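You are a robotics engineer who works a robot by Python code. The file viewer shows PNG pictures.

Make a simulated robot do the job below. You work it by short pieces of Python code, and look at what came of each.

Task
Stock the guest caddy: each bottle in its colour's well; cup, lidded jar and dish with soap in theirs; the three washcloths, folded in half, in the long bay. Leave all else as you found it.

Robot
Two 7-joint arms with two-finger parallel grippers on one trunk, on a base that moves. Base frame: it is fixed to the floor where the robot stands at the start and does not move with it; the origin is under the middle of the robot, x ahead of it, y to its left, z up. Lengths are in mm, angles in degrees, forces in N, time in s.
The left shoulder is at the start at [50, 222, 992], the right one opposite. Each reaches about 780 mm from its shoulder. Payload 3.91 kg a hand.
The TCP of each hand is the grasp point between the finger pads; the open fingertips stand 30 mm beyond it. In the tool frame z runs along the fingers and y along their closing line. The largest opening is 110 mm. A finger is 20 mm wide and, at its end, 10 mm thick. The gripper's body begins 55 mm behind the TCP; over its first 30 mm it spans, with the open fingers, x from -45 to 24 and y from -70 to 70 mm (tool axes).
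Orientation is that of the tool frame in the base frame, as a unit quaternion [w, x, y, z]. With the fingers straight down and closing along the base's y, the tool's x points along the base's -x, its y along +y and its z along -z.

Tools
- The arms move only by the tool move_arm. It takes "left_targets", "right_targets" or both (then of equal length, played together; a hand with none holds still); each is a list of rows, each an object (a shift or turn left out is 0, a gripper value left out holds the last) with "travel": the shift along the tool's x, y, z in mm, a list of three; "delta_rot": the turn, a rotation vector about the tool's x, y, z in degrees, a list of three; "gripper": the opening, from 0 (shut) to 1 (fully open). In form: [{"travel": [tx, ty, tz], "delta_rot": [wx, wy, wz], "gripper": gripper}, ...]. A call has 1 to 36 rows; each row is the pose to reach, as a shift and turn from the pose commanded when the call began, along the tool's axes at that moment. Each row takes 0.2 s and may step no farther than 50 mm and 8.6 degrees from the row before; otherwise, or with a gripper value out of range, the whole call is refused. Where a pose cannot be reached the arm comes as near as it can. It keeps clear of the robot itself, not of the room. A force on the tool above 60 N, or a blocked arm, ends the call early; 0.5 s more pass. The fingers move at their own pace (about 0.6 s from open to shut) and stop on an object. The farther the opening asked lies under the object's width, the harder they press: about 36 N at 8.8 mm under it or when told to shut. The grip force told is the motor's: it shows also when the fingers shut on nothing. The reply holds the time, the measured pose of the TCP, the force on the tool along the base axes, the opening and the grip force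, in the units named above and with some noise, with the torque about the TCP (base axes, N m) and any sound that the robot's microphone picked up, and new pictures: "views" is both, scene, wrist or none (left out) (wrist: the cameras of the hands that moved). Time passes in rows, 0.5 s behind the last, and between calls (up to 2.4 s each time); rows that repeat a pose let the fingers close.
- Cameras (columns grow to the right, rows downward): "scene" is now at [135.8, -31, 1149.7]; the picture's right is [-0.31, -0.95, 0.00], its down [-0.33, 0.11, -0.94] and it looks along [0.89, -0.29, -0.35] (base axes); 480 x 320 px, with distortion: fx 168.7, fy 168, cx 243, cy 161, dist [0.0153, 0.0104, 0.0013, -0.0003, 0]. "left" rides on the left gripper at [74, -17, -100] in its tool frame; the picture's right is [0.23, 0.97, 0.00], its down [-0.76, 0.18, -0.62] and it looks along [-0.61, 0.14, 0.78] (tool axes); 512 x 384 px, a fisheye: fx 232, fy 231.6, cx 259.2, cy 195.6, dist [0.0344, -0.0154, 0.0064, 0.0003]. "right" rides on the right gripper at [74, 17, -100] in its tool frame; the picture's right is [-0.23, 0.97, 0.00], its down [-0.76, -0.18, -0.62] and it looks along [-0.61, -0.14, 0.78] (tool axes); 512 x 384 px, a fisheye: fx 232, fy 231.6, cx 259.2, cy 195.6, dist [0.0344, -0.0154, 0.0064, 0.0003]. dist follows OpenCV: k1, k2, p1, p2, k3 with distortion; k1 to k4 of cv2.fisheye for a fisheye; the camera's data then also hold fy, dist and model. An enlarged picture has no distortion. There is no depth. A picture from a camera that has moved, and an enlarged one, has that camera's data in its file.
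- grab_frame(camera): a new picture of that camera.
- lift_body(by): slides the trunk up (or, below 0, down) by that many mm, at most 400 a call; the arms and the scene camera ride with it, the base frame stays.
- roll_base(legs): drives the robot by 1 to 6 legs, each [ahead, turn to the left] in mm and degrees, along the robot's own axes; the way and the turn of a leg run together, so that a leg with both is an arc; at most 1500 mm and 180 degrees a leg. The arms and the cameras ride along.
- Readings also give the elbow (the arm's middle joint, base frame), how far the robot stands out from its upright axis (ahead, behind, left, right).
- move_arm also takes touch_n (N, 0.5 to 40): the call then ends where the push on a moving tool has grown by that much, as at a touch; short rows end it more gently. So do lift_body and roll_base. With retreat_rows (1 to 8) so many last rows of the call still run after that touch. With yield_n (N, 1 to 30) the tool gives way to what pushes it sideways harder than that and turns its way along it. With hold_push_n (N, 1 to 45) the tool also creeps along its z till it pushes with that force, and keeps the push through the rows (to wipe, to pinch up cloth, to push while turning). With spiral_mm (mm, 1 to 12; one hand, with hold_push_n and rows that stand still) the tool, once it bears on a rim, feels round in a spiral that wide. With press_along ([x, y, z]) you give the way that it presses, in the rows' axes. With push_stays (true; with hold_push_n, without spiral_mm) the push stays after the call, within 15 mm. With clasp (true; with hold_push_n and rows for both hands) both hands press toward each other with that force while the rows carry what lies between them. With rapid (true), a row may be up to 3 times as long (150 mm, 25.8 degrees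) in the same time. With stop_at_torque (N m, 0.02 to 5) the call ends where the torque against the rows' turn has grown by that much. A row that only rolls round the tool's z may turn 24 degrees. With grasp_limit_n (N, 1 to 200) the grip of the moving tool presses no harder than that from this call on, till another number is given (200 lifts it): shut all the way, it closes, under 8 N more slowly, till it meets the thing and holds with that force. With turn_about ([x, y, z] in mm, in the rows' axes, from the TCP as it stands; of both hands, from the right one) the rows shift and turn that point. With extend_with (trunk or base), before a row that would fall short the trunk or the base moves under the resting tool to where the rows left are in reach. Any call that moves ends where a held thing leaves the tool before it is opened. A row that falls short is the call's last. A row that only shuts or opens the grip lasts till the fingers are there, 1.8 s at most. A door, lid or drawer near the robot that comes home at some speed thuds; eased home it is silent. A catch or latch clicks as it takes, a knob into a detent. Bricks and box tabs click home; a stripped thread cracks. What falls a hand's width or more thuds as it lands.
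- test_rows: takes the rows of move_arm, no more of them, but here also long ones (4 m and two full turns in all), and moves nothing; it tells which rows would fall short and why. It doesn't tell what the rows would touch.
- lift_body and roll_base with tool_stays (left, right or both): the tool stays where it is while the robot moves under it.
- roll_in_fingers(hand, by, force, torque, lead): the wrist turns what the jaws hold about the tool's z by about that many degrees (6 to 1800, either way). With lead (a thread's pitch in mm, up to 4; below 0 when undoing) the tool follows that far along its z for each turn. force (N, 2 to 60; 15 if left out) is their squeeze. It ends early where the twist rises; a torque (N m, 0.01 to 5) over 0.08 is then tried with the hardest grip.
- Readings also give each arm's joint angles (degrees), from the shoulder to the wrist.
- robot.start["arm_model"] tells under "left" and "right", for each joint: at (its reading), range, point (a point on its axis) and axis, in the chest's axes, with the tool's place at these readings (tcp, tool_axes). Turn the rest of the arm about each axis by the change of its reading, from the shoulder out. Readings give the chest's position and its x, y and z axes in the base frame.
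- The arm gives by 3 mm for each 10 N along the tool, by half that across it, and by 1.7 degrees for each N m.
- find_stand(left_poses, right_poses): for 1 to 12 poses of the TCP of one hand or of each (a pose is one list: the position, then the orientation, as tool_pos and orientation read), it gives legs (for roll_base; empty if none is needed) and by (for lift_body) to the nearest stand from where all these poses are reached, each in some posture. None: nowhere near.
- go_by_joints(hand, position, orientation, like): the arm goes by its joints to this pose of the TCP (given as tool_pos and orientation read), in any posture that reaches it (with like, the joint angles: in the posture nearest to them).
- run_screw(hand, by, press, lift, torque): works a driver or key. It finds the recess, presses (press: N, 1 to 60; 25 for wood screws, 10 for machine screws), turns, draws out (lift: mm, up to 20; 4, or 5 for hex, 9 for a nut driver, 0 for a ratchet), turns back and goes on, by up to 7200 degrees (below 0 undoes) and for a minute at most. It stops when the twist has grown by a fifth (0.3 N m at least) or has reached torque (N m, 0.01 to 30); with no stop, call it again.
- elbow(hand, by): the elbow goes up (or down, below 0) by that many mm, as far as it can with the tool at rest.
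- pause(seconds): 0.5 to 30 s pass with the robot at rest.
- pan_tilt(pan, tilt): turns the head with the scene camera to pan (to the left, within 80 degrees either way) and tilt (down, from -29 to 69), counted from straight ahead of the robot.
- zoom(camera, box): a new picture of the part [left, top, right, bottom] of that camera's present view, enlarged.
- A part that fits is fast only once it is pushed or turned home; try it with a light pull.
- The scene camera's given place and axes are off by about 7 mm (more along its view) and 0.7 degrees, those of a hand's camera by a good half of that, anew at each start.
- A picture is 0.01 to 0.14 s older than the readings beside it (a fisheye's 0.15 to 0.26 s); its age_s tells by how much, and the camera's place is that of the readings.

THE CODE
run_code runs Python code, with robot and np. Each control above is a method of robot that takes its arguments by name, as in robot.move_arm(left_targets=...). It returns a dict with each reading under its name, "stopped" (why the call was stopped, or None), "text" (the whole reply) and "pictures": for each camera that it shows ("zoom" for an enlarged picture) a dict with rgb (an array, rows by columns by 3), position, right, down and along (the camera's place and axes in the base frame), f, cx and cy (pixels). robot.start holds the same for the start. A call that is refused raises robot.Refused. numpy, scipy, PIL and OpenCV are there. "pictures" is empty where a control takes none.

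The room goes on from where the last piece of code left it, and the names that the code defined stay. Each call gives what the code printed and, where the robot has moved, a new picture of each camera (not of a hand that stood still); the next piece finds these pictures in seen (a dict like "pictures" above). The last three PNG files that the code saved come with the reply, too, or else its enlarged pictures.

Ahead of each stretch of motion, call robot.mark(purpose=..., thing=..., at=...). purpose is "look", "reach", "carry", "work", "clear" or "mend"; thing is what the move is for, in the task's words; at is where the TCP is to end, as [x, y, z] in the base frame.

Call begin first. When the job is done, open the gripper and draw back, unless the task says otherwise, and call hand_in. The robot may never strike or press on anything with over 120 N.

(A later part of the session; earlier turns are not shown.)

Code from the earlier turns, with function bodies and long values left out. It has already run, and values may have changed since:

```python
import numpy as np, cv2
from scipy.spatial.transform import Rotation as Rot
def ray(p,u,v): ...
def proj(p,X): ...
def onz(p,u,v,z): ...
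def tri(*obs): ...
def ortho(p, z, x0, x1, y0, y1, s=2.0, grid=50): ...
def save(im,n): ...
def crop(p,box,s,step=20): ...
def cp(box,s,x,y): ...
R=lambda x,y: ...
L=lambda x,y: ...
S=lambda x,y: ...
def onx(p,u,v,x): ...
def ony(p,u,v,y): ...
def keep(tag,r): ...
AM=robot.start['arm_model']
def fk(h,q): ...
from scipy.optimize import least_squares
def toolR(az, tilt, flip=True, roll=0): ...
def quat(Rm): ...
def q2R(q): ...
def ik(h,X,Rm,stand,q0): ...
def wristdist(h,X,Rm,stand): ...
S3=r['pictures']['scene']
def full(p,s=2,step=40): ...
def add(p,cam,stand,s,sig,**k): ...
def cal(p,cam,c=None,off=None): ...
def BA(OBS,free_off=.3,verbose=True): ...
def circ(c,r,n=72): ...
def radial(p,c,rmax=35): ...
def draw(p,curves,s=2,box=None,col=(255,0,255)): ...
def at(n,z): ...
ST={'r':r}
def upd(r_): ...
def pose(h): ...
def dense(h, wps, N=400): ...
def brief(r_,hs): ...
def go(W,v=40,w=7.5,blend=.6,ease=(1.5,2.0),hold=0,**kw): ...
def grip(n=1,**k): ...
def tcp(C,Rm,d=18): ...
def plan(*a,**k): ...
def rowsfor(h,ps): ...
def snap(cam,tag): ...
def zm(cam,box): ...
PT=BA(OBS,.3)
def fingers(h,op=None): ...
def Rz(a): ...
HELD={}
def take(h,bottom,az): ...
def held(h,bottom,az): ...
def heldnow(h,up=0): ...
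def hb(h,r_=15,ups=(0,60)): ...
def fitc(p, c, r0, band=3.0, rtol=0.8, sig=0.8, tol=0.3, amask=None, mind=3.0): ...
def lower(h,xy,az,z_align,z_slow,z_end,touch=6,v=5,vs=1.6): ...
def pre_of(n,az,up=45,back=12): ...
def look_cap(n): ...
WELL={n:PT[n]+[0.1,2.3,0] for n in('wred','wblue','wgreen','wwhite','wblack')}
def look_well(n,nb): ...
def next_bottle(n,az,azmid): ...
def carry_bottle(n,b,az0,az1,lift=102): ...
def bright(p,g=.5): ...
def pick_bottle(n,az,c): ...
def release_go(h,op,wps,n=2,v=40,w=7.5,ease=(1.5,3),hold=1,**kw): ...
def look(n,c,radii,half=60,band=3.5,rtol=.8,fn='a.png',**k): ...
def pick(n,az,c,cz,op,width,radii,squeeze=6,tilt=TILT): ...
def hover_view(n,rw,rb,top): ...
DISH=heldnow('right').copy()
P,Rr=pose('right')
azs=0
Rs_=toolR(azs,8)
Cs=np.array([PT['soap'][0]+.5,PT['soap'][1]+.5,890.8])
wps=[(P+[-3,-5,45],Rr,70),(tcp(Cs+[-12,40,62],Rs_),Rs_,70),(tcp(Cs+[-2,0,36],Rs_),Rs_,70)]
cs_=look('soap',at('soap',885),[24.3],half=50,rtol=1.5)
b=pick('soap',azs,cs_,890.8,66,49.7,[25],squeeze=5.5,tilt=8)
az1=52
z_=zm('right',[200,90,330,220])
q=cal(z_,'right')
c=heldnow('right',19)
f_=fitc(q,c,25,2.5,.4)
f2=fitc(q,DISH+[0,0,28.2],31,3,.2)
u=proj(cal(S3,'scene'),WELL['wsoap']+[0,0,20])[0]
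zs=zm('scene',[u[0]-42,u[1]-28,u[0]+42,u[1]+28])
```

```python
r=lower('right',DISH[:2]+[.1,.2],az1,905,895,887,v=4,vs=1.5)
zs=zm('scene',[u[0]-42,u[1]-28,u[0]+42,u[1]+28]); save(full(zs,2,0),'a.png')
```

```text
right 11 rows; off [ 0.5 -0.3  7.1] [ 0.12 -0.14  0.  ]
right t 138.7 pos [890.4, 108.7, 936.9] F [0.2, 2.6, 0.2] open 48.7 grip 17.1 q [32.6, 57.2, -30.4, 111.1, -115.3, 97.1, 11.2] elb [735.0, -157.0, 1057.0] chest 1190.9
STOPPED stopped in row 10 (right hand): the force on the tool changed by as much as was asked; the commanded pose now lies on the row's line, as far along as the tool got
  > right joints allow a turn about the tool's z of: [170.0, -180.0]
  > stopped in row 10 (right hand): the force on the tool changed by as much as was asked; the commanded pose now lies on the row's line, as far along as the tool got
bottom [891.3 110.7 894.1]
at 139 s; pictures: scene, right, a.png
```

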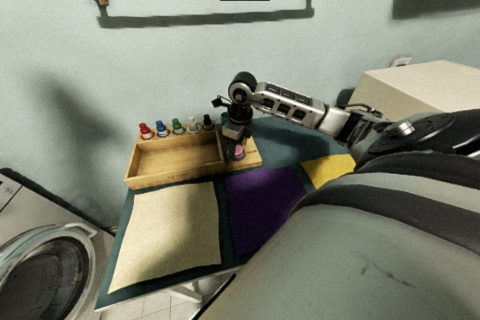

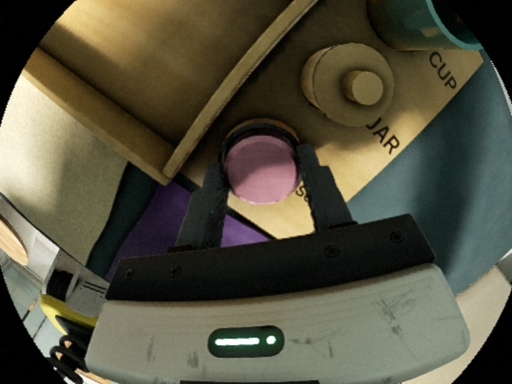

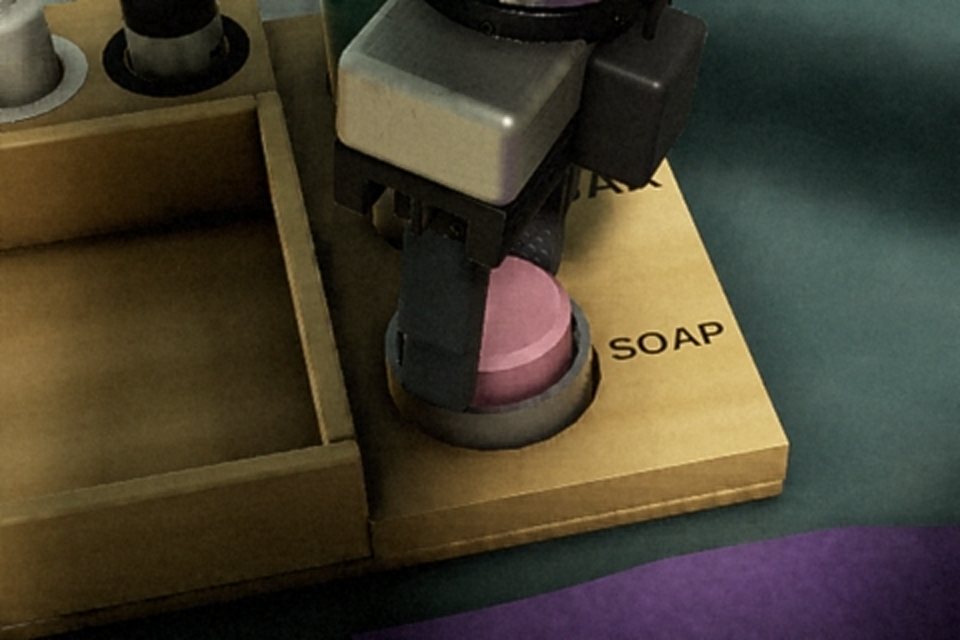

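```python
P,Rr=pose('right'); HELD.pop('right')
robot.mark(purpose='clear',thing='soap',at=[860,125,1010])
r=release_go('right',62,[(P+[-2,0,40],Rr,62),(np.array([860,125,1010.]),toolR(30,4),56)],v=[24,35],hold=0,ease=(1.5,2))
robot.mark(purpose='reach',thing='cream washcloth',at=[697,226,900])
r=upd(robot.roll_base(legs=[[0,-21.7]],tool_stays='right')); print(r['text'])
r=upd(robot.pan_tilt(pan=0,tilt=48)); S4=r['pictures']['scene']; keep('cloth',r)
```

```text
9 rows; off [-0.6  0.  -0.6] [-0.03  0.08  0.05]
right t 141.3 pos [859.4, 125.0, 1009.4] F [1.1, 1.6, -1.4] open 55.8 grip 0.0 q [55.3, 59.7, -46.1, 116.5, -102.8, 106.1, 46.4] elb [769.0, -144.0, 1110.0] chest 1190.7
  > right joints allow a turn about the tool's z of: [120.0, -220.0]
time_s: 145.3
left_tool_pos: [764.8, 364.6, 1314.2]
left_orientation: [0.0, -0.068, 0.998, 0.0]
left_wrist_force: [1.4, -3.1, -0.3]
left_wrist_torque: [0.52, -0.28, 0.12]
left_opening: 110.0
left_grip_force: 0.0
left_joint angles: [151.2, 20.6, -124.4, 75.6, -35.6, 100.7, -137.8]
left_elbow: [527.0, 513.0, 1434.0]
right_tool_pos: [860.4, 132.6, 1009.3]
right_orientation: [-0.009, 0.964, 0.264, 0.032]
right_wrist_force: [1.9, -0.8, 1.2]
right_wrist_torque: [0.32, 0.13, -0.13]
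right_opening: 55.8
right_grip_force: 0.1
right_joint angles: [68.5, 26.2, -58.9, 94.4, -111.3, 108.4, 35.6]
right_elbow: [726.0, -115.0, 1100.0]
trunk travel left (down, up): [-433.0, 50.0]
robot x, y, heading: [375.4, 178.0, 8.2]
stands out: [570.0, 290.0, 390.0, 410.0]
chest position: [374.3, 178.0, 1190.7]
chest axes: [[0.9908, 0.1354, 0.0], [-0.1354, 0.9908, -0.0001], [0.0, 0.0001, 1.0]]
head pan, tilt: [-42.0, 48.0]
at 147 s; pictures: scene, right, left
```

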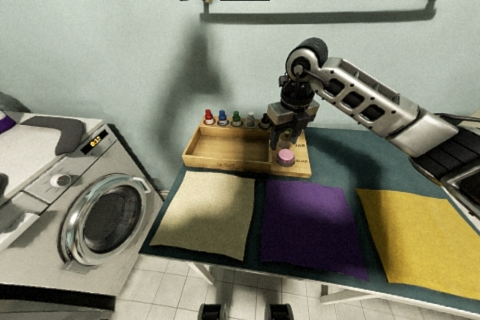

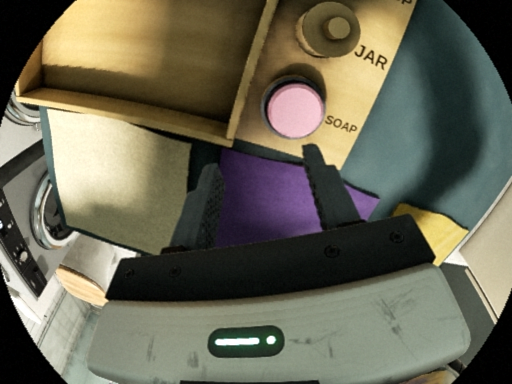

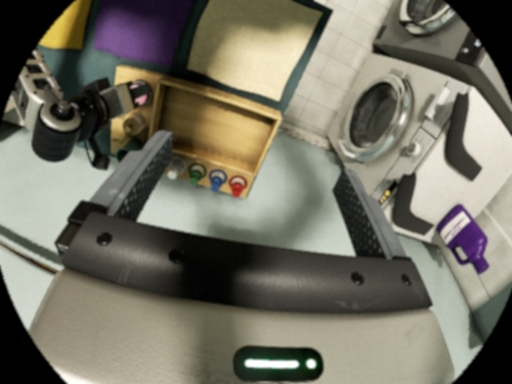

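```python
Z8a=zm('scene',[135,160,275,270]); Z8b=zm('scene',[245,170,385,290]); Z8c=zm('scene',[345,175,480,310]); Z8d=zm('scene',[175,100,325,185])
R8=snap('right','cloth0'); ZR8=zm('right',[110,20,290,200]); ZR8b=zm('right',[10,0,200,190])
CT=869.5
save(np.hstack([ortho(cal(Z8a,'scene'),CT,560,850,185,460,2),ortho(cal(Z8b,'scene'),CT,560,850,-80,185,2),ortho(cal(Z8c,'scene'),CT,560,850,-350,-80,2)]),'a.png')
save(np.vstack([ortho(cal(Z8d,'scene'),917,820,1030,130,470,2.5),ortho(cal(R8,'right'),917,820,1030,130,470,2.5)]),'b.png')
save(full(bright(ZR8,.7)),'c.png')
```

```text
at 147 s; pictures: a.png, b.png, c.png
```

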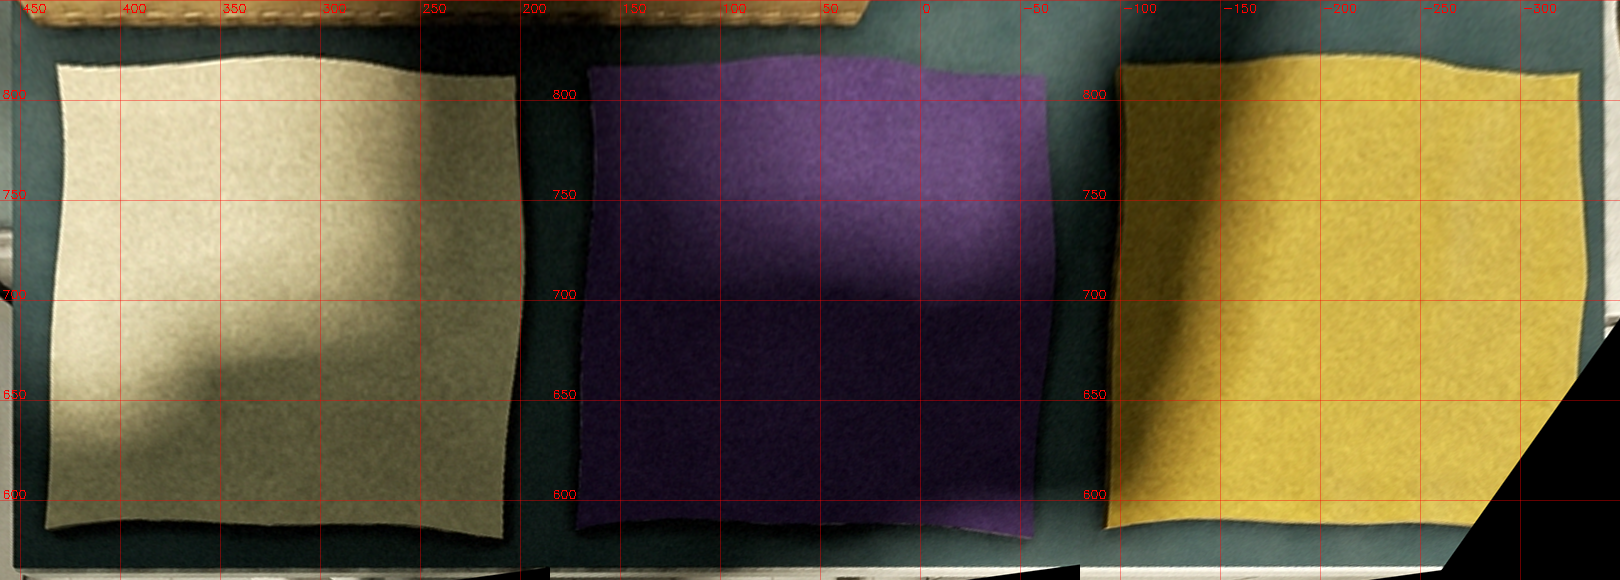

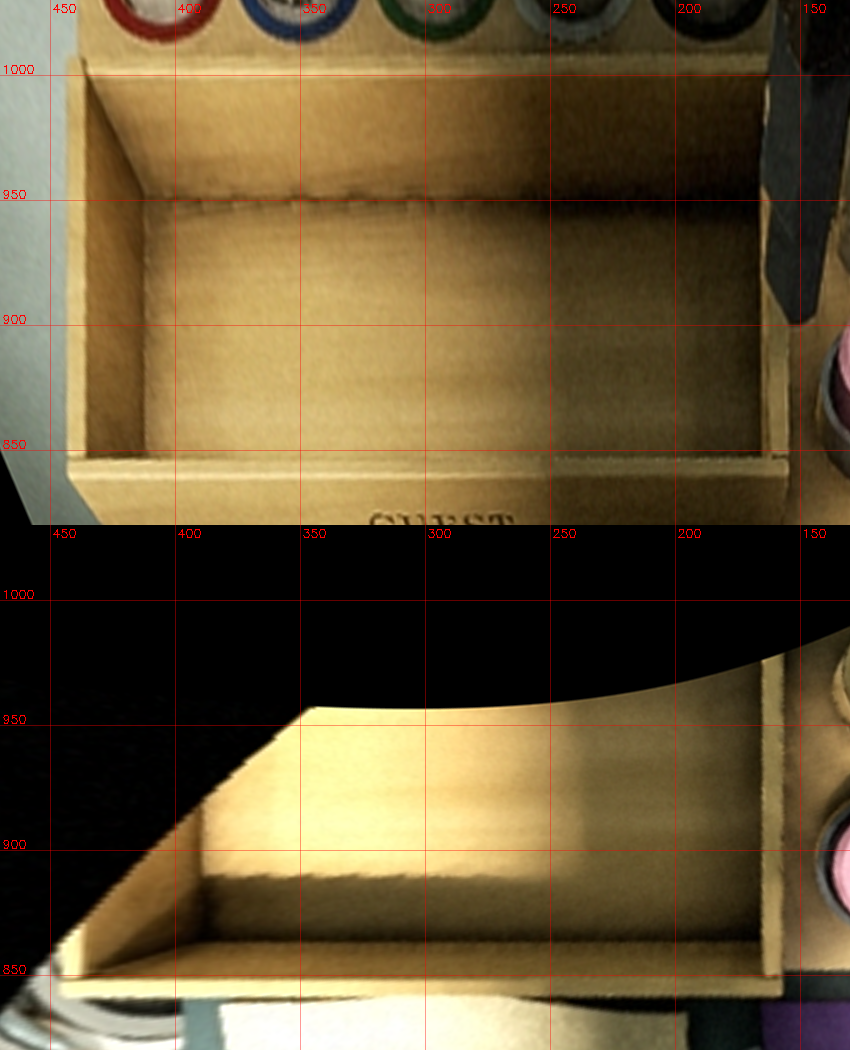

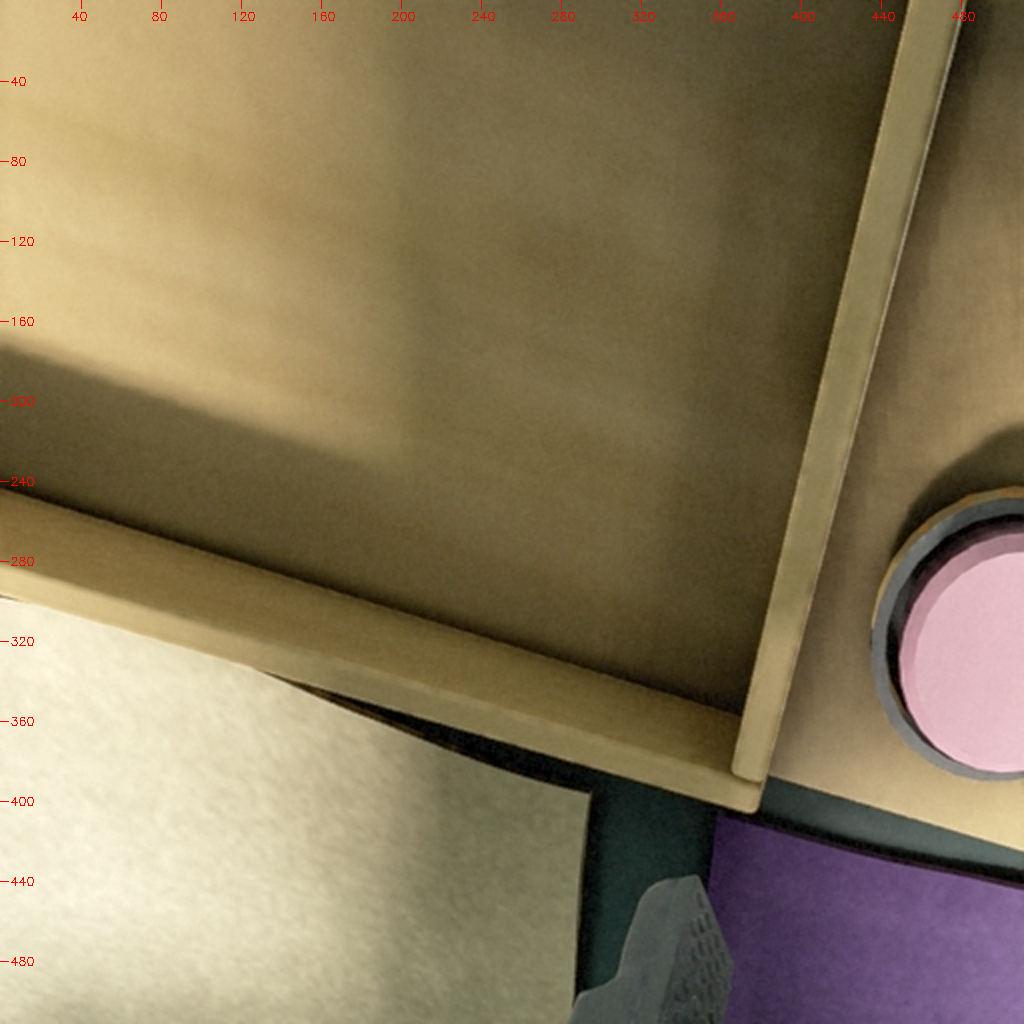

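```python
def clothR(yaw=0,fwd=0):
    # closing along x, camera toward -y; fwd: fingers lean forward
    return Rz(yaw)@Rot.from_euler('y',-fwd,degrees=True).as_matrix()@toolR(-90,0)
def tip(X,Rm): return np.array(X,float)-30*Rm[:,2]
RC=clothR(-1)
pl,pr=np.array([703,415.]),np.array([699.5,220.])
PL,RL=pose('left'); PR,RR=pose('right')
Wapp={'left':[(tip([pl[0]+8,pl[1]-5,960],RC),RC,46),(tip([*pl,878],RC),RC,44)],'right':[(tip([pr[0]+12,pr[1]-8,945],RC),RC,46),(tip([*pr,878],RC),RC,44)]}
def both(xl,z,yaw=0,fwd=0,yc=301,half=97):
    Rm=clothR(yaw,fwd); d=Rz(yaw)@[0,half,0]; c=np.array([xl,yc,z]); return (tip(c+d,Rm),Rm),(tip(c-d,Rm),Rm)
seq=[both(701,985,-1,0,317),both(830,970),both(930,935,0,4),both(967,893,0,6)]
for k in range(0,5):
    print(k,robot.test_rows(left_targets=rowsfor('left',[w_[:2] for w_ in Wapp['left']]+[s_[0] for s_ in seq[:k]]),right_targets=rowsfor('right',[w_[:2] for w_ in Wapp['right']]+[s_[1] for s_ in seq[:k]]))['text'])
st=(374.3,178,7.8,1191)
for i,h in enumerate(('left','right')):
    q=np.array(ST['r'][h+'_joint angles'])
    for P,Rr in [w_[:2] for w_ in Wapp[h]]+[s_[i] for s_ in seq]:
        q,e,pts=ik(h,P,Rr,st,q); print(h,P.round(),q.round(),round(e,1),pts[3].round(),round(wristdist(h,P,Rr,st)))
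```

```text
0 every row is in reach
1 every row is in reach
2 every row is in reach
3 every row is in reach
4 every row is in reach
left [711. 410. 990.] [ 133.   35. -145.  122.  -69.   52.  -36.] 0.0 [ 564.  590. 1352.] 318
left [703. 415. 908.] [ 118.   36. -145.  121.  -87.   47.  -26.] 0.0 [ 596.  599. 1293.] 323
left [ 703.  414. 1015.] [ 133.   42. -137.  124.  -71.   62.  -35.] 0.0 [ 545.  617. 1336.] 309
left [ 830.  398. 1000.] [ 118.   27. -131.   92.  -64.   65.  -48.] 0.0 [ 621.  561. 1305.] 436
left [928. 398. 965.] [ 104.   16. -128.   62.  -62.   65.  -61.] 0.0 [ 666.  510. 1251.] 522
left [964. 398. 923.] [  95.    9. -127.   45.  -62.   64.  -68.] 0.0 [ 683.  478. 1205.] 556
right [712. 212. 975.] [  53.   15.  -59.  111. -118.  113.  170.] 40.4 [ 699.  -64. 1024.] 358
right [700. 220. 908.] [  40.   12.  -59.  111. -134.  113.  170.] 20.6 [657. -52. 973.] 366
right [ 699.  220. 1015.] [  60.   15.  -59.  110. -109.  113.  170.] 58.7 [ 718.  -58. 1055.] 354
right [ 830.  204. 1000.] [  68.   13.  -60.   89. -114.  112.  163.] 0.0 [ 734.  -49. 1089.] 446
right [928. 204. 965.] [  72.    8.  -64.   63. -120.   99.  145.] 0.0 [ 740.  -21. 1107.] 520
right [964. 204. 923.] [  72.    4.  -66.   48. -123.   89.  137.] 0.0 [ 737.    3. 1104.] 551
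at 147 s; pictures: scene
```

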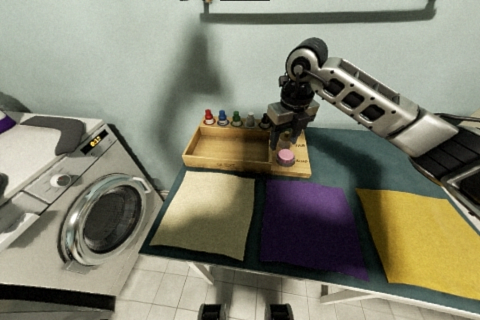

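```python
out,poses=plan(Wapp,v=[42,24],w=7.5,ease=(1.5,3),hold=1); t=robot.test_rows(**out)['text']; print(t)
assert t.startswith('every')
robot.mark(purpose='reach',thing='cream washcloth',at=[699.5,220,899])
r=go(Wapp,v=[42,24],w=7.5,ease=(1.5,3),hold=1)
R9=snap('right','pinch0'); L9=snap('left','pinch0'); S9=snap('scene','pinch0')
save(np.hstack([draw(cal(R9,'right'),fingers('right')+fingers('left'),1.6),draw(cal(L9,'left'),fingers('left'),1.6)]),'a.png')
Z9=zm('scene',[135,150,285,270])
```

```text
right hand would fall short: row 16, 17, 18, 19, 20, 21, 22, 23 (row 16: joint 6, 7 at its end (1 is at the shoulder); short by 5.0 mm and 3.0 degrees; another posture of the arm reaches the last pose; with extend_with the robot looks for a place from which the rows are in reach)
Traceback (most recent call last):
  File "code56", line 3, in <module>
    assert t.startswith('every')
           ~~~~~~~~~~~~^^^^^^^^^
AssertionError
at 147 s; pictures: scene
```

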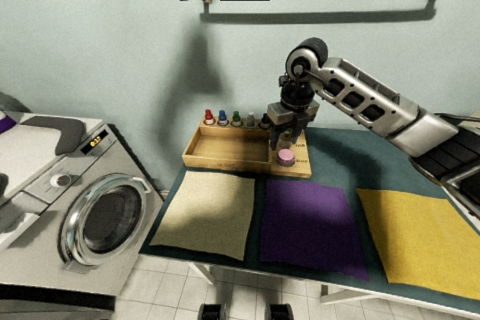

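```python
def family(h,X,Rm,stand,q0,zs):
    bx,by,hd,cz=stand; Rb=Rz(hd); Xc=Rb.T@(np.array(X,float)-[bx,by,cz]); Rc=Rb.T@Rm; rg=np.array(AM[h]['range']); q=np.array(q0,float)
    for ez in zs:
        def f(q):
            p,Rr,pts=fk(h,q); return np.r_[p-Xc,200*Rot.from_matrix(Rr@Rc.T).as_rotvec(),.3*(pts[3][2]+cz-ez)]
        s=least_squares(f,np.clip(q,rg[:,0]+.1,rg[:,1]-.1),bounds=(rg[:,0],rg[:,1])); q=s.x
        print('  ',ez,q.round(),round(np.linalg.norm(s.fun[:6]),1),(Rb@fk(h,q)[2][3]+[bx,by,cz]).round())
q0=ST['r']['right_joint angles']
for nm,(P,Rr) in(('now',pose('right')),('pinch',Wapp['right'][1][:2]),('lift',seq[0][1]),('wall',seq[1][1]),('end',seq[3][1])):
    print(nm); family('right',P,Rr,st,q0 if nm=='now' else q0[:6]+[150],[1080,1130,1180,1230,1280,1330])
```

```text
now
   1080 [  64.   24.  -53.   94. -116.  113.   33.] 0.0 [ 722. -105. 1080.]
   1130 [  75.   29.  -69.   94. -104.  102.   38.] 0.0 [ 731. -128. 1130.]
   1180 [ 87.  32. -85.  94. -94.  91.  40.] 0.0 [ 734. -138. 1180.]
   1230 [  99.   31. -101.   94.  -85.   80.   39.] 0.0 [ 732. -136. 1230.]
   1280 [ 111.   28. -117.   94.  -74.   69.   37.] 0.0 [ 725. -122. 1280.]
   1330 [ 122.   21. -134.   94.  -60.   58.   32.] 0.0 [ 712.  -92. 1330.]
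pinch
   1080 [  44.   11.  -62.  109. -130.  115.  172.] 16.3 [670. -45. 986.]
   1130 [  48.   12.  -64.  108. -126.  112.  172.] 23.6 [682. -50. 999.]
   1180 [ 115.   -3. -137.  103.  -56.   41.  172.] 29.3 [ 722.   31. 1305.]
   1230 [ 122.  -11. -143.  106.  -48.   32.  172.] 16.0 [ 696.   66. 1333.]
   1280 [ 126.  -14. -145.  108.  -44.   27.  172.] 8.3 [ 681.   82. 1345.]
   1330 [ 128.  -17. -146.  110.  -42.   25.  172.] 2.6 [ 671.   91. 1353.]
lift
   1080 [  61.   13.  -59.  110. -110.  115.  172.] 51.9 [ 720.  -51. 1056.]
   1130 [  63.   13.  -61.  109. -108.  115.  172.] 52.7 [ 725.  -49. 1067.]
   1180 [  65.   13.  -62.  107. -105.  115.  172.] 54.2 [ 730.  -47. 1077.]
   1230 [ 122.   10. -122.  108.  -56.   59.  172.] 30.0 [ 712.  -33. 1341.]
   1280 [ 129.    5. -127.  110.  -50.   52.  172.] 18.8 [ 691.  -12. 1370.]
   1330 [ 134.    1. -131.  111.  -46.   48.  172.] 10.1 [ 674.    3. 1389.]
wall
   1080 [  66.   12.  -58.   89. -117.  114.  162.] 0.0 [ 731.  -44. 1080.]
   1130 [  77.   17.  -73.   89. -103.  103.  166.] 0.0 [ 744.  -65. 1130.]
   1180 [ 88.  19. -87.  89. -92.  92. 168.] 0.0 [ 750.  -73. 1180.]
   1230 [  99.   18. -101.   89.  -82.   81.  167.] 0.0 [ 748.  -70. 1230.]
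   1280 [ 109.   15. -116.   89.  -70.   70.  164.] 0.0 [ 738.  -54. 1280.]
   1330 [ 120.    7. -132.   89.  -53.   59.  157.] 0.0 [ 718.  -22. 1330.]
end
   1080 [  66.   -0.  -50.   48. -139.   95.  133.] 0.0 [ 726.   18. 1080.]
   1130 [  78.    5.  -81.   48. -109.   84.  140.] 0.0 [ 744.   -4. 1130.]
   1180 [  89.    4. -109.   48.  -83.   72.  142.] 0.0 [ 750.    2. 1180.]
   1230 [ 101.   -4. -141.   48.  -47.   59.  135.] 0.0 [ 741.   36. 1230.]
   1280 [ 104.   -5. -147.   52.  -41.   55.  134.] 5.0 [ 738.   40. 1244.]
   1330 [ 105.   -4. -147.   55.  -42.   53.  136.] 10.3 [ 737.   36. 1252.]
at 147 s; pictures: none, as the robot has not moved
```

```python
def handR(h,yaw=0,fwd=0,lean=0):
    s=1 if h=='left' else -1
    return Rz(yaw)@Rot.from_euler('y',-fwd,degrees=True).as_matrix()@toolR(-90*s,lean)
def pair(c,yaw=0,fwd=0,lean=0,half=100):
    d=Rz(yaw)@[0,half,0]; c=np.array(c,float); o={}
    for h,s in(('left',1),('right',-1)):
        Rm=handR(h,yaw,fwd,lean); o[h]=(tip(c+s*d,Rm),Rm)
    return o
def WW(*ps):
    return {h:[p[0][h]+(p[1],) for p in ps] for h in('left','right')}
for lean in(0,4,8):
    Wt=WW((pair([711,317,955],-1,0,lean,115),46),(pair([701,317,878],-1,0,lean),44))
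    out,_=plan(Wt,v=[42,24],w=7.5,ease=(1.5,3),hold=1); print(lean,len(out['left_targets']),robot.test_rows(**out)['text'])
ZL=zm('left',[25,60,165,185]); q=cal(ZL,'left'); P,Rr=pose('right')
g=[P+np.array([[x,17,z] for x in np.arange(40,111,10)])@Rr.T for z in(-80,-100,-120)]
save(draw(bright(q,.6),g+[P+np.array([[74,17+y,-100] for y in np.arange(-30,31,10)])@Rr.T],2),'a.png')
```

```text
0 18 every row is in reach
4 18 every row is in reach
8 18 every row is in reach
at 147 s; pictures: scene, a.png
```

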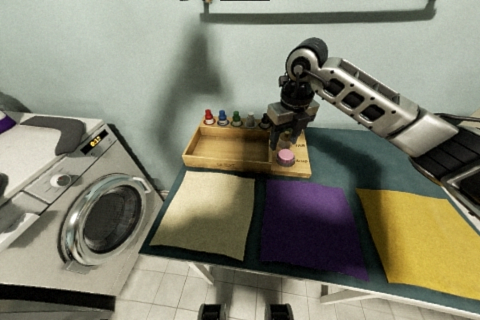

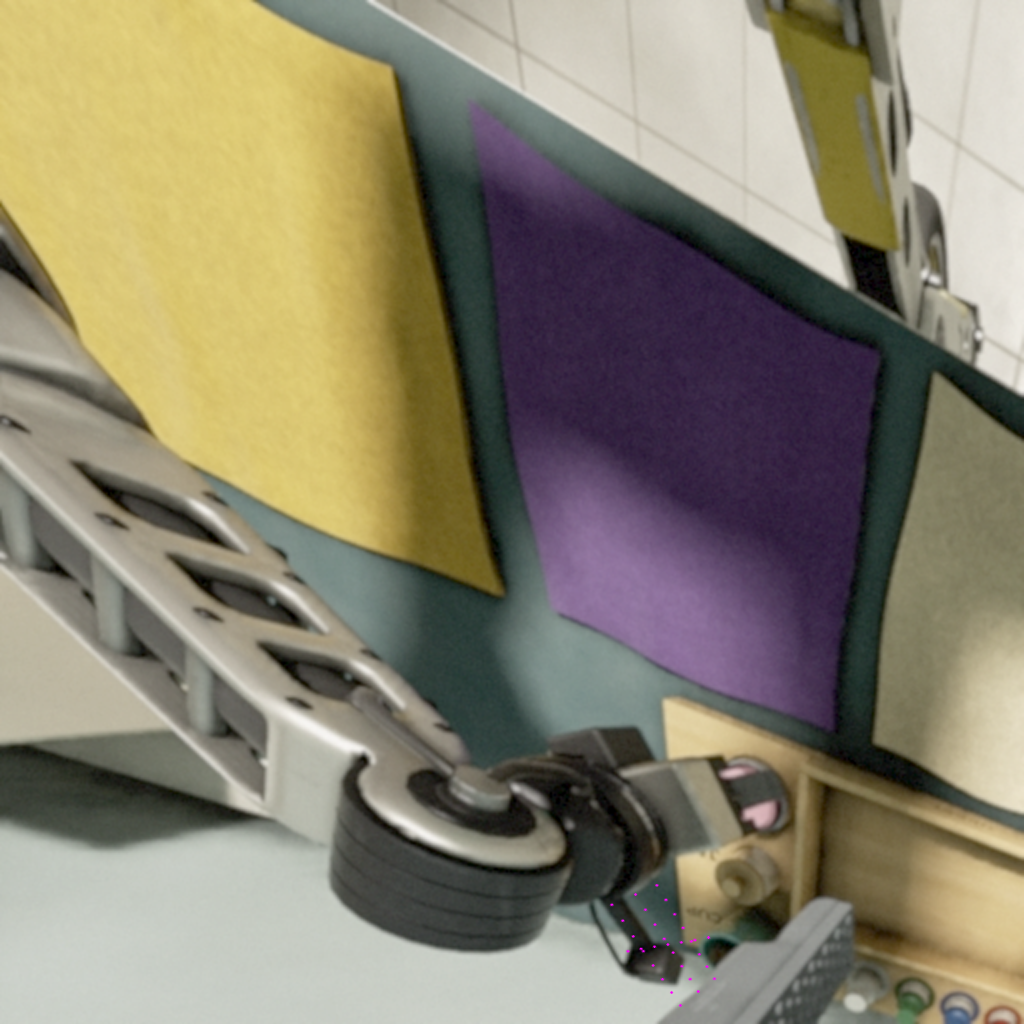

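```python
LEAN=4
cc0=np.array([701.2,317.5]); HALF=101
Wt=WW((pair([cc0[0]+10,cc0[1],955],-1,0,LEAN,125),46),(pair([*cc0,905],-1,0,LEAN,HALF+2),42),(pair([*cc0,875],-1,0,LEAN,HALF),40))
out,poses=plan(Wt,v=[42,28,16],w=7.5,ease=(1.5,2),hold=1); t=robot.test_rows(**out)['text']; print(t); assert t.startswith('every')
def camgap(poses): return min(np.linalg.norm((a[0]+a[1]@[85,-17,-112])-(b[0]+b[1]@[85,17,-112])) for a,b in zip(poses['left'][0],poses['right'][0]))
print('housing centres at least',camgap(poses)); assert camgap(poses)>45
robot.mark(purpose='reach',thing='cream washcloth',at=[float(x) for x in Wt['right'][-1][0]])
r=go(Wt,v=[42,28,16],w=7.5,ease=(1.5,2),hold=1)
R9=snap('right','pinch0'); L9=snap('left','pinch0')
save(np.hstack([draw(cal(R9,'right'),fingers('right'),1.6),draw(cal(L9,'left'),fingers('left'),1.6)]),'a.png')
Z9=zm('scene',[135,110,305,280]); save(full(Z9,2,0),'b.png')
```

```text
every row is in reach
housing centres at least 52.22494999916151
left 18 rows; off [-0.1 -0.1 -0.1] [ 0.03 -0.12 -0.05]
right 18 rows; off [-0.3  0.5 -0. ] [-0.19 -0.04 -0.06]
left t 150.6 pos [702.9, 420.5, 904.8] F [1.2, 0.5, 2.5] open 41.9 grip 0.0 q [101.8, 51.0, -124.7, 120.6, -94.6, 60.9, -31.0] elb [560.0, 651.0, 1221.0] chest 1191.2
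right t 150.6 pos [699.1, 214.9, 904.9] F [0.8, 1.4, 0.5] open 40.6 grip 0.1 q [66.5, 20.5, -85.9, 113.5, -112.7, 90.9, 10.2] elb [726.0, -85.0, 1079.0] chest 1191.2
  > left joints allow a turn about the tool's z of: [140.0, -200.0]
  > right joints allow a turn about the tool's z of: [170.0, -190.0]
at 151 s; pictures: scene, right, left, a.png, b.png
```

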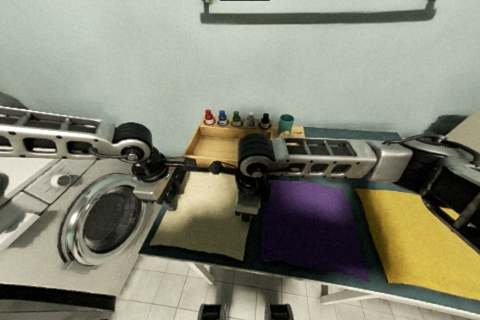

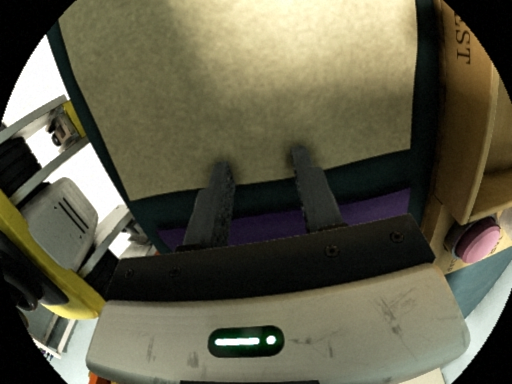

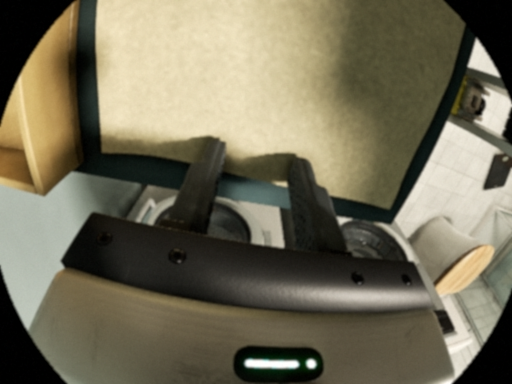

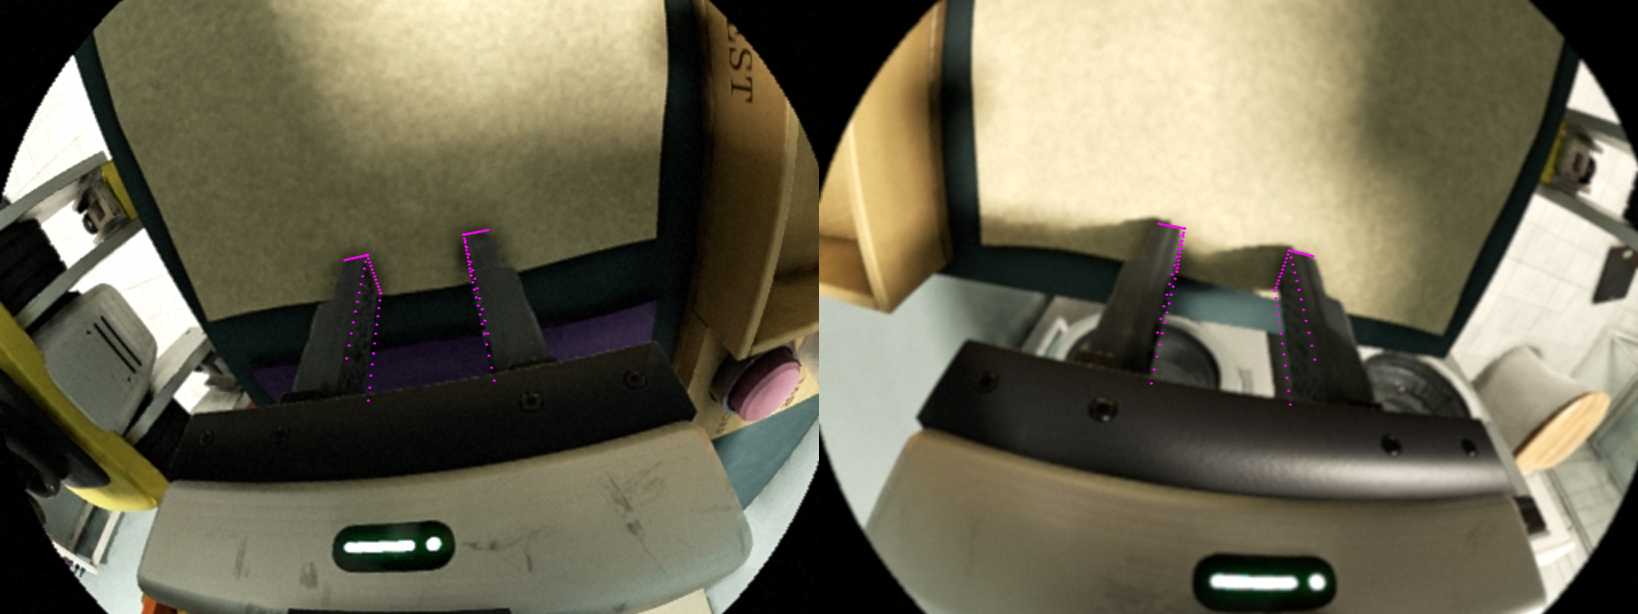

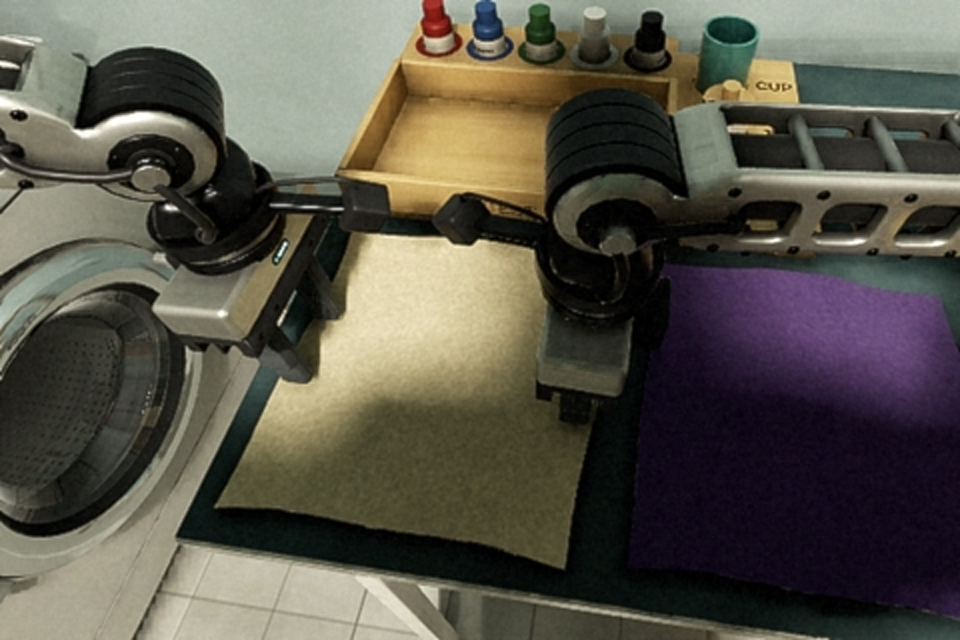

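```python
a=onz(cal(R9,'right'),207/1.6-.5,322/1.6-.5,CT); b_=onz(cal(R9,'right'),657/1.6-.5,238/1.6-.5,CT); print(a.round(1),b_.round(1),((a+b_)/2).round(1),pose('right')[0]+30*pose('right')[1][:,2])
a=onz(cal(L9,'left'),163/1.6-.5,244/1.6-.5,CT); b_=onz(cal(L9,'left'),623/1.6-.5,334/1.6-.5,CT); print(a.round(1),b_.round(1),((a+b_)/2).round(1),pose('left')[0]+30*pose('left')[1][:,2])
Z9r=zm('right',[195,120,335,220]); save(full(bright(Z9r,.7),2),'a.png')
save(np.hstack([ortho(cal(L9,'left'),CT,560,850,320,460,2.5),ortho(cal(R9,'right'),CT,560,850,170,320,2.5)]),'b.png')
```

```text
[579.5 211.4 869.5] [811.8 204.2 869.5] [695.6 207.8 869.5] [699.16075196 216.89298831 874.96633489]
[818.3 432.3 869.5] [585.4 437.3 869.5] [701.9 434.8 869.5] [702.92329001 418.42160629 874.872091  ]
at 151 s; pictures: a.png, b.png
```

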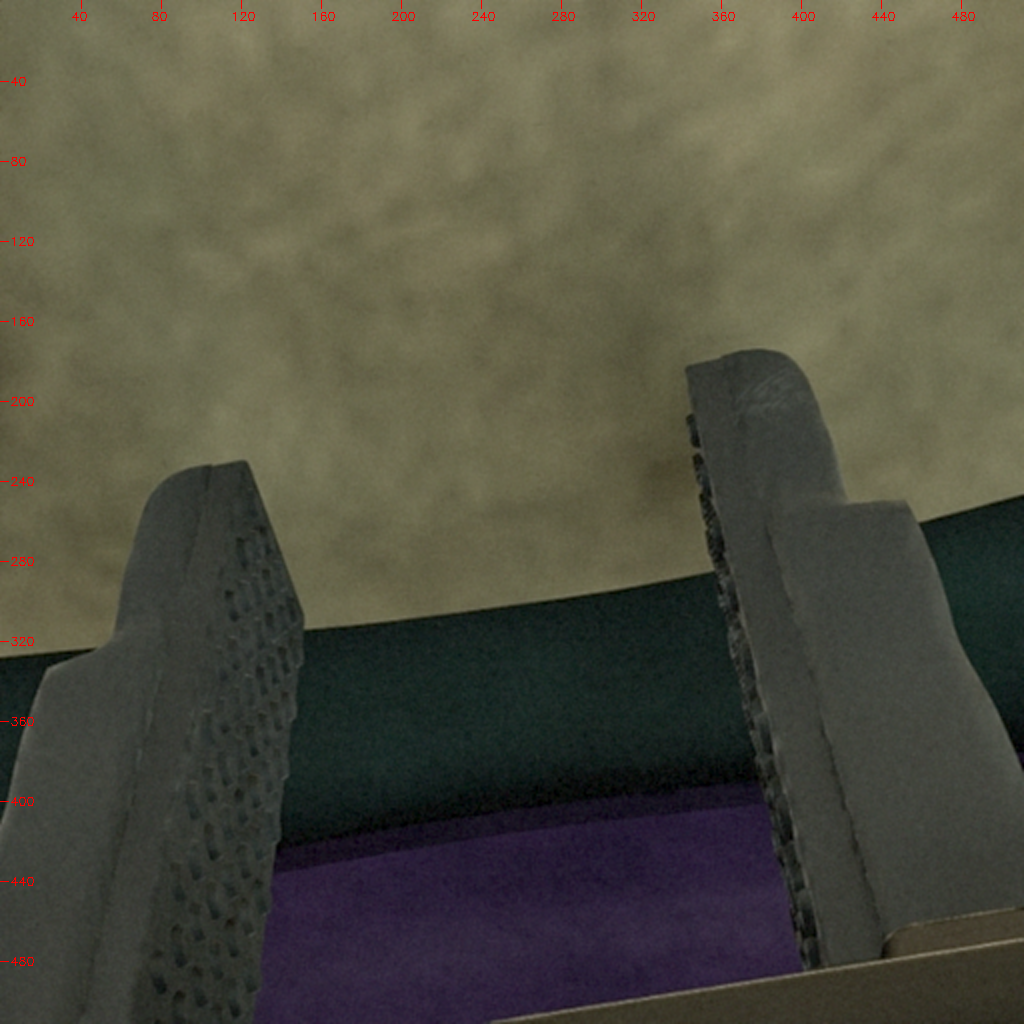

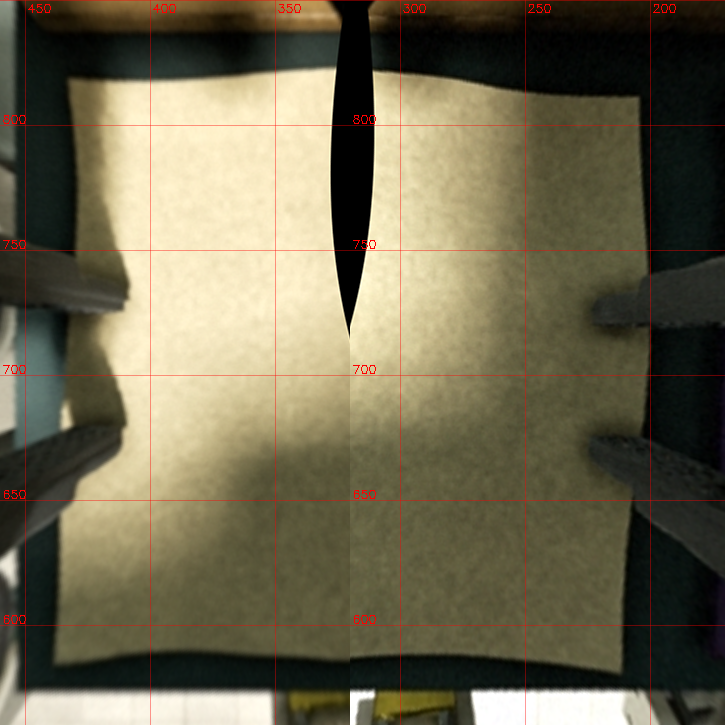

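```python
def pinch(shift,push=7,nwait=5,op0=40):
    T={}
    for h in('left','right'):
        P,Rr=pose(h); tv=[float(x) for x in Rr.T@np.array(shift[h],float)]
        T[h+'_targets']=[{'travel':tv} for _ in range(nwait)]+[{'travel':tv,'gripper':g/110} for g in(op0*.72,op0*.45,op0*.2,0,0)]
    r_=upd(robot.move_arm(**T,hold_push_n=push)); ST['gleft']=ST['gright']=0; brief(r_,['left','right']); return r_
robot.mark(purpose='work',thing='cream washcloth',at=[697,217,897])
r=pinch({'left':[-1,-1,0],'right':[-2,2,0]})
def views():
    zr=zm('right',[120,40,420,260]); zl=zm('left',[110,40,410,260]); save(np.hstack([full(bright(zr,.75),1.5,0),full(bright(zl,.75),1.5,0)]),'a.png'); return zr,zl
views(); Z9=zm('scene',[135,110,305,280]); save(full(Z9,2,0),'b.png')
```

```text
left t 158.8 pos [701.7, 418.4, 898.6] F [1.4, 1.4, 8.3] open 4.0 grip 28.9 q [100.7, 50.3, -124.7, 120.4, -96.0, 60.5, -29.7] elb [564.0, 649.0, 1218.0] chest 1191.2
right t 158.8 pos [697.4, 218.0, 898.9] F [2.5, -0.8, 7.0] open 6.8 grip 5.0 q [65.9, 20.0, -86.6, 112.9, -113.7, 90.2, 10.1] elb [725.0, -82.0, 1075.0] chest 1191.2
  > left joints allow a turn about the tool's z of: [140.0, -200.0]
  > right joints allow a turn about the tool's z of: [180.0, -190.0]
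at 159 s; pictures: scene, right, left, a.png, b.png
```

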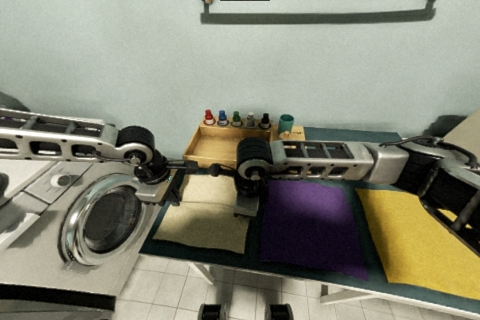

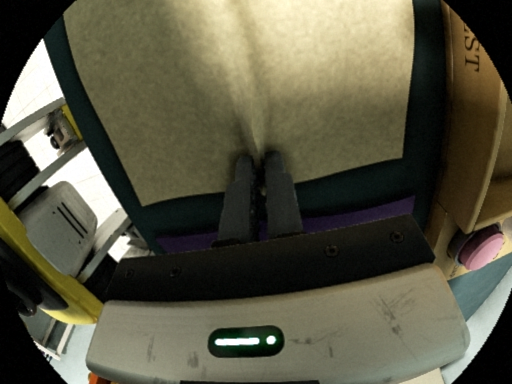

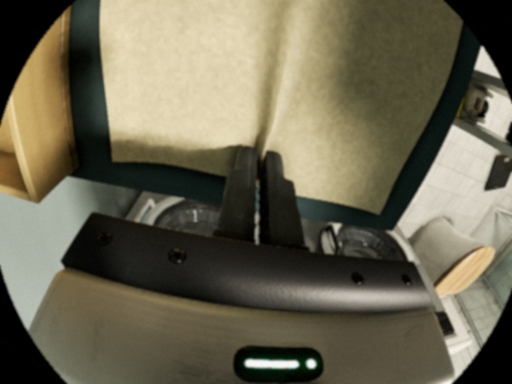

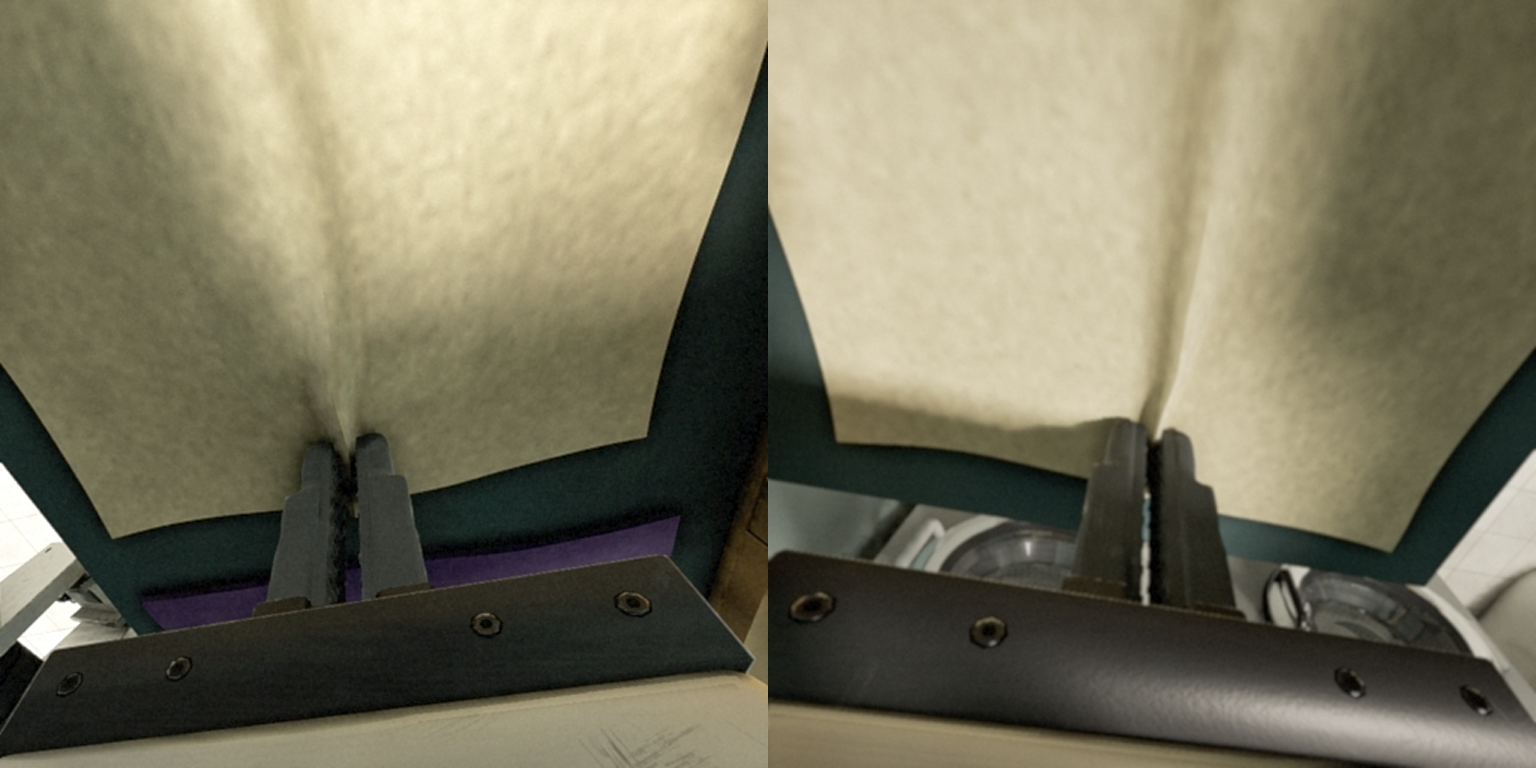

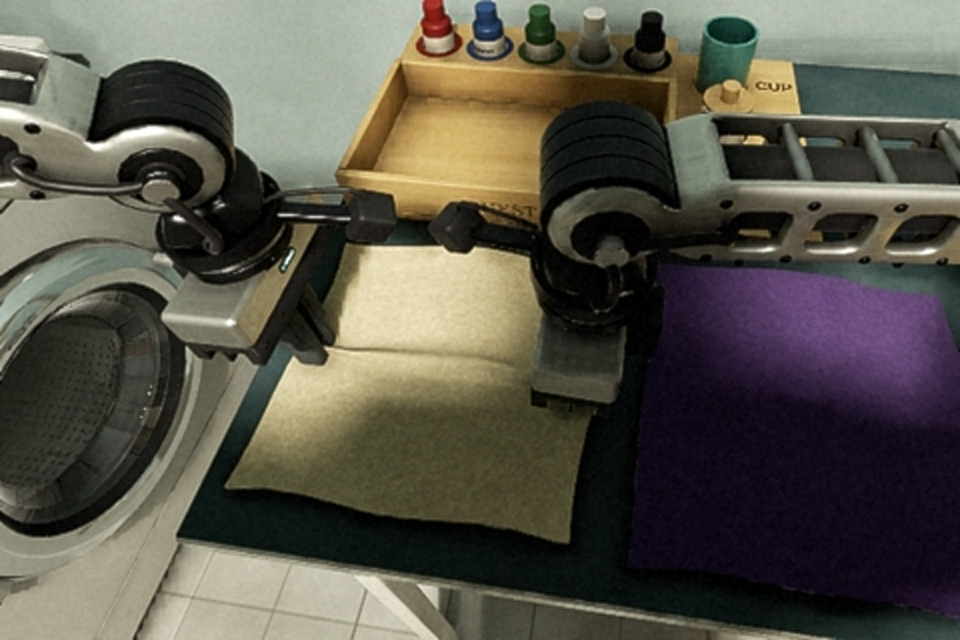

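```python
def tips(): return {h:pose(h)[0]+30*pose(h)[1][:,2] for h in('left','right')}
def mid():
    t=tips(); return (t['left']+t['right'])/2, np.linalg.norm(t['left']-t['right'])/2
c,HALF=mid(); print(c,HALF)
robot.mark(purpose='work',thing='cream washcloth',at=[725,212,1012])
Wt=WW((pair([c[0],c[1],c[2]+12],-1,0,LEAN,HALF),0),(pair([c[0]+4,c[1]-1,950],-1,0,LEAN,HALF+.5),0),(pair([c[0]+25,c[1]-6,982],-.5,0,LEAN,HALF+.5),0))
out,poses=plan(Wt,v=[6,22,22],ease=(1,2))
for k in out:
    for row in out[k]: row['gripper']=0.
r=upd(robot.move_arm(**out)); brief(r,['left','right'])
views(); Z9=zm('scene',[135,110,305,280]); save(full(Z9,2,0),'b.png')
```

```text
[699.67789812 318.28364812 868.81669575] 98.2299103261922
left t 161.1 pos [726.3, 413.6, 1009.7] F [0.9, -1.3, -0.5] open 4.0 grip 29.5 q [113.3, 50.8, -116.0, 118.3, -77.8, 73.3, -35.9] elb [551.0, 648.0, 1262.0] chest 1190.6
right t 161.1 pos [724.5, 210.8, 1009.9] F [0.5, 1.2, 0.1] open 4.0 grip 36.0 q [77.1, 20.4, -75.0, 112.7, -97.7, 100.2, 8.4] elb [743.0, -82.0, 1132.0] chest 1190.6
  > left joints allow a turn about the tool's z of: [130.0, -210.0]
  > right joints allow a turn about the tool's z of: [160.0, -180.0]
at 162 s; pictures: scene, right, left, a.png, b.png
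```

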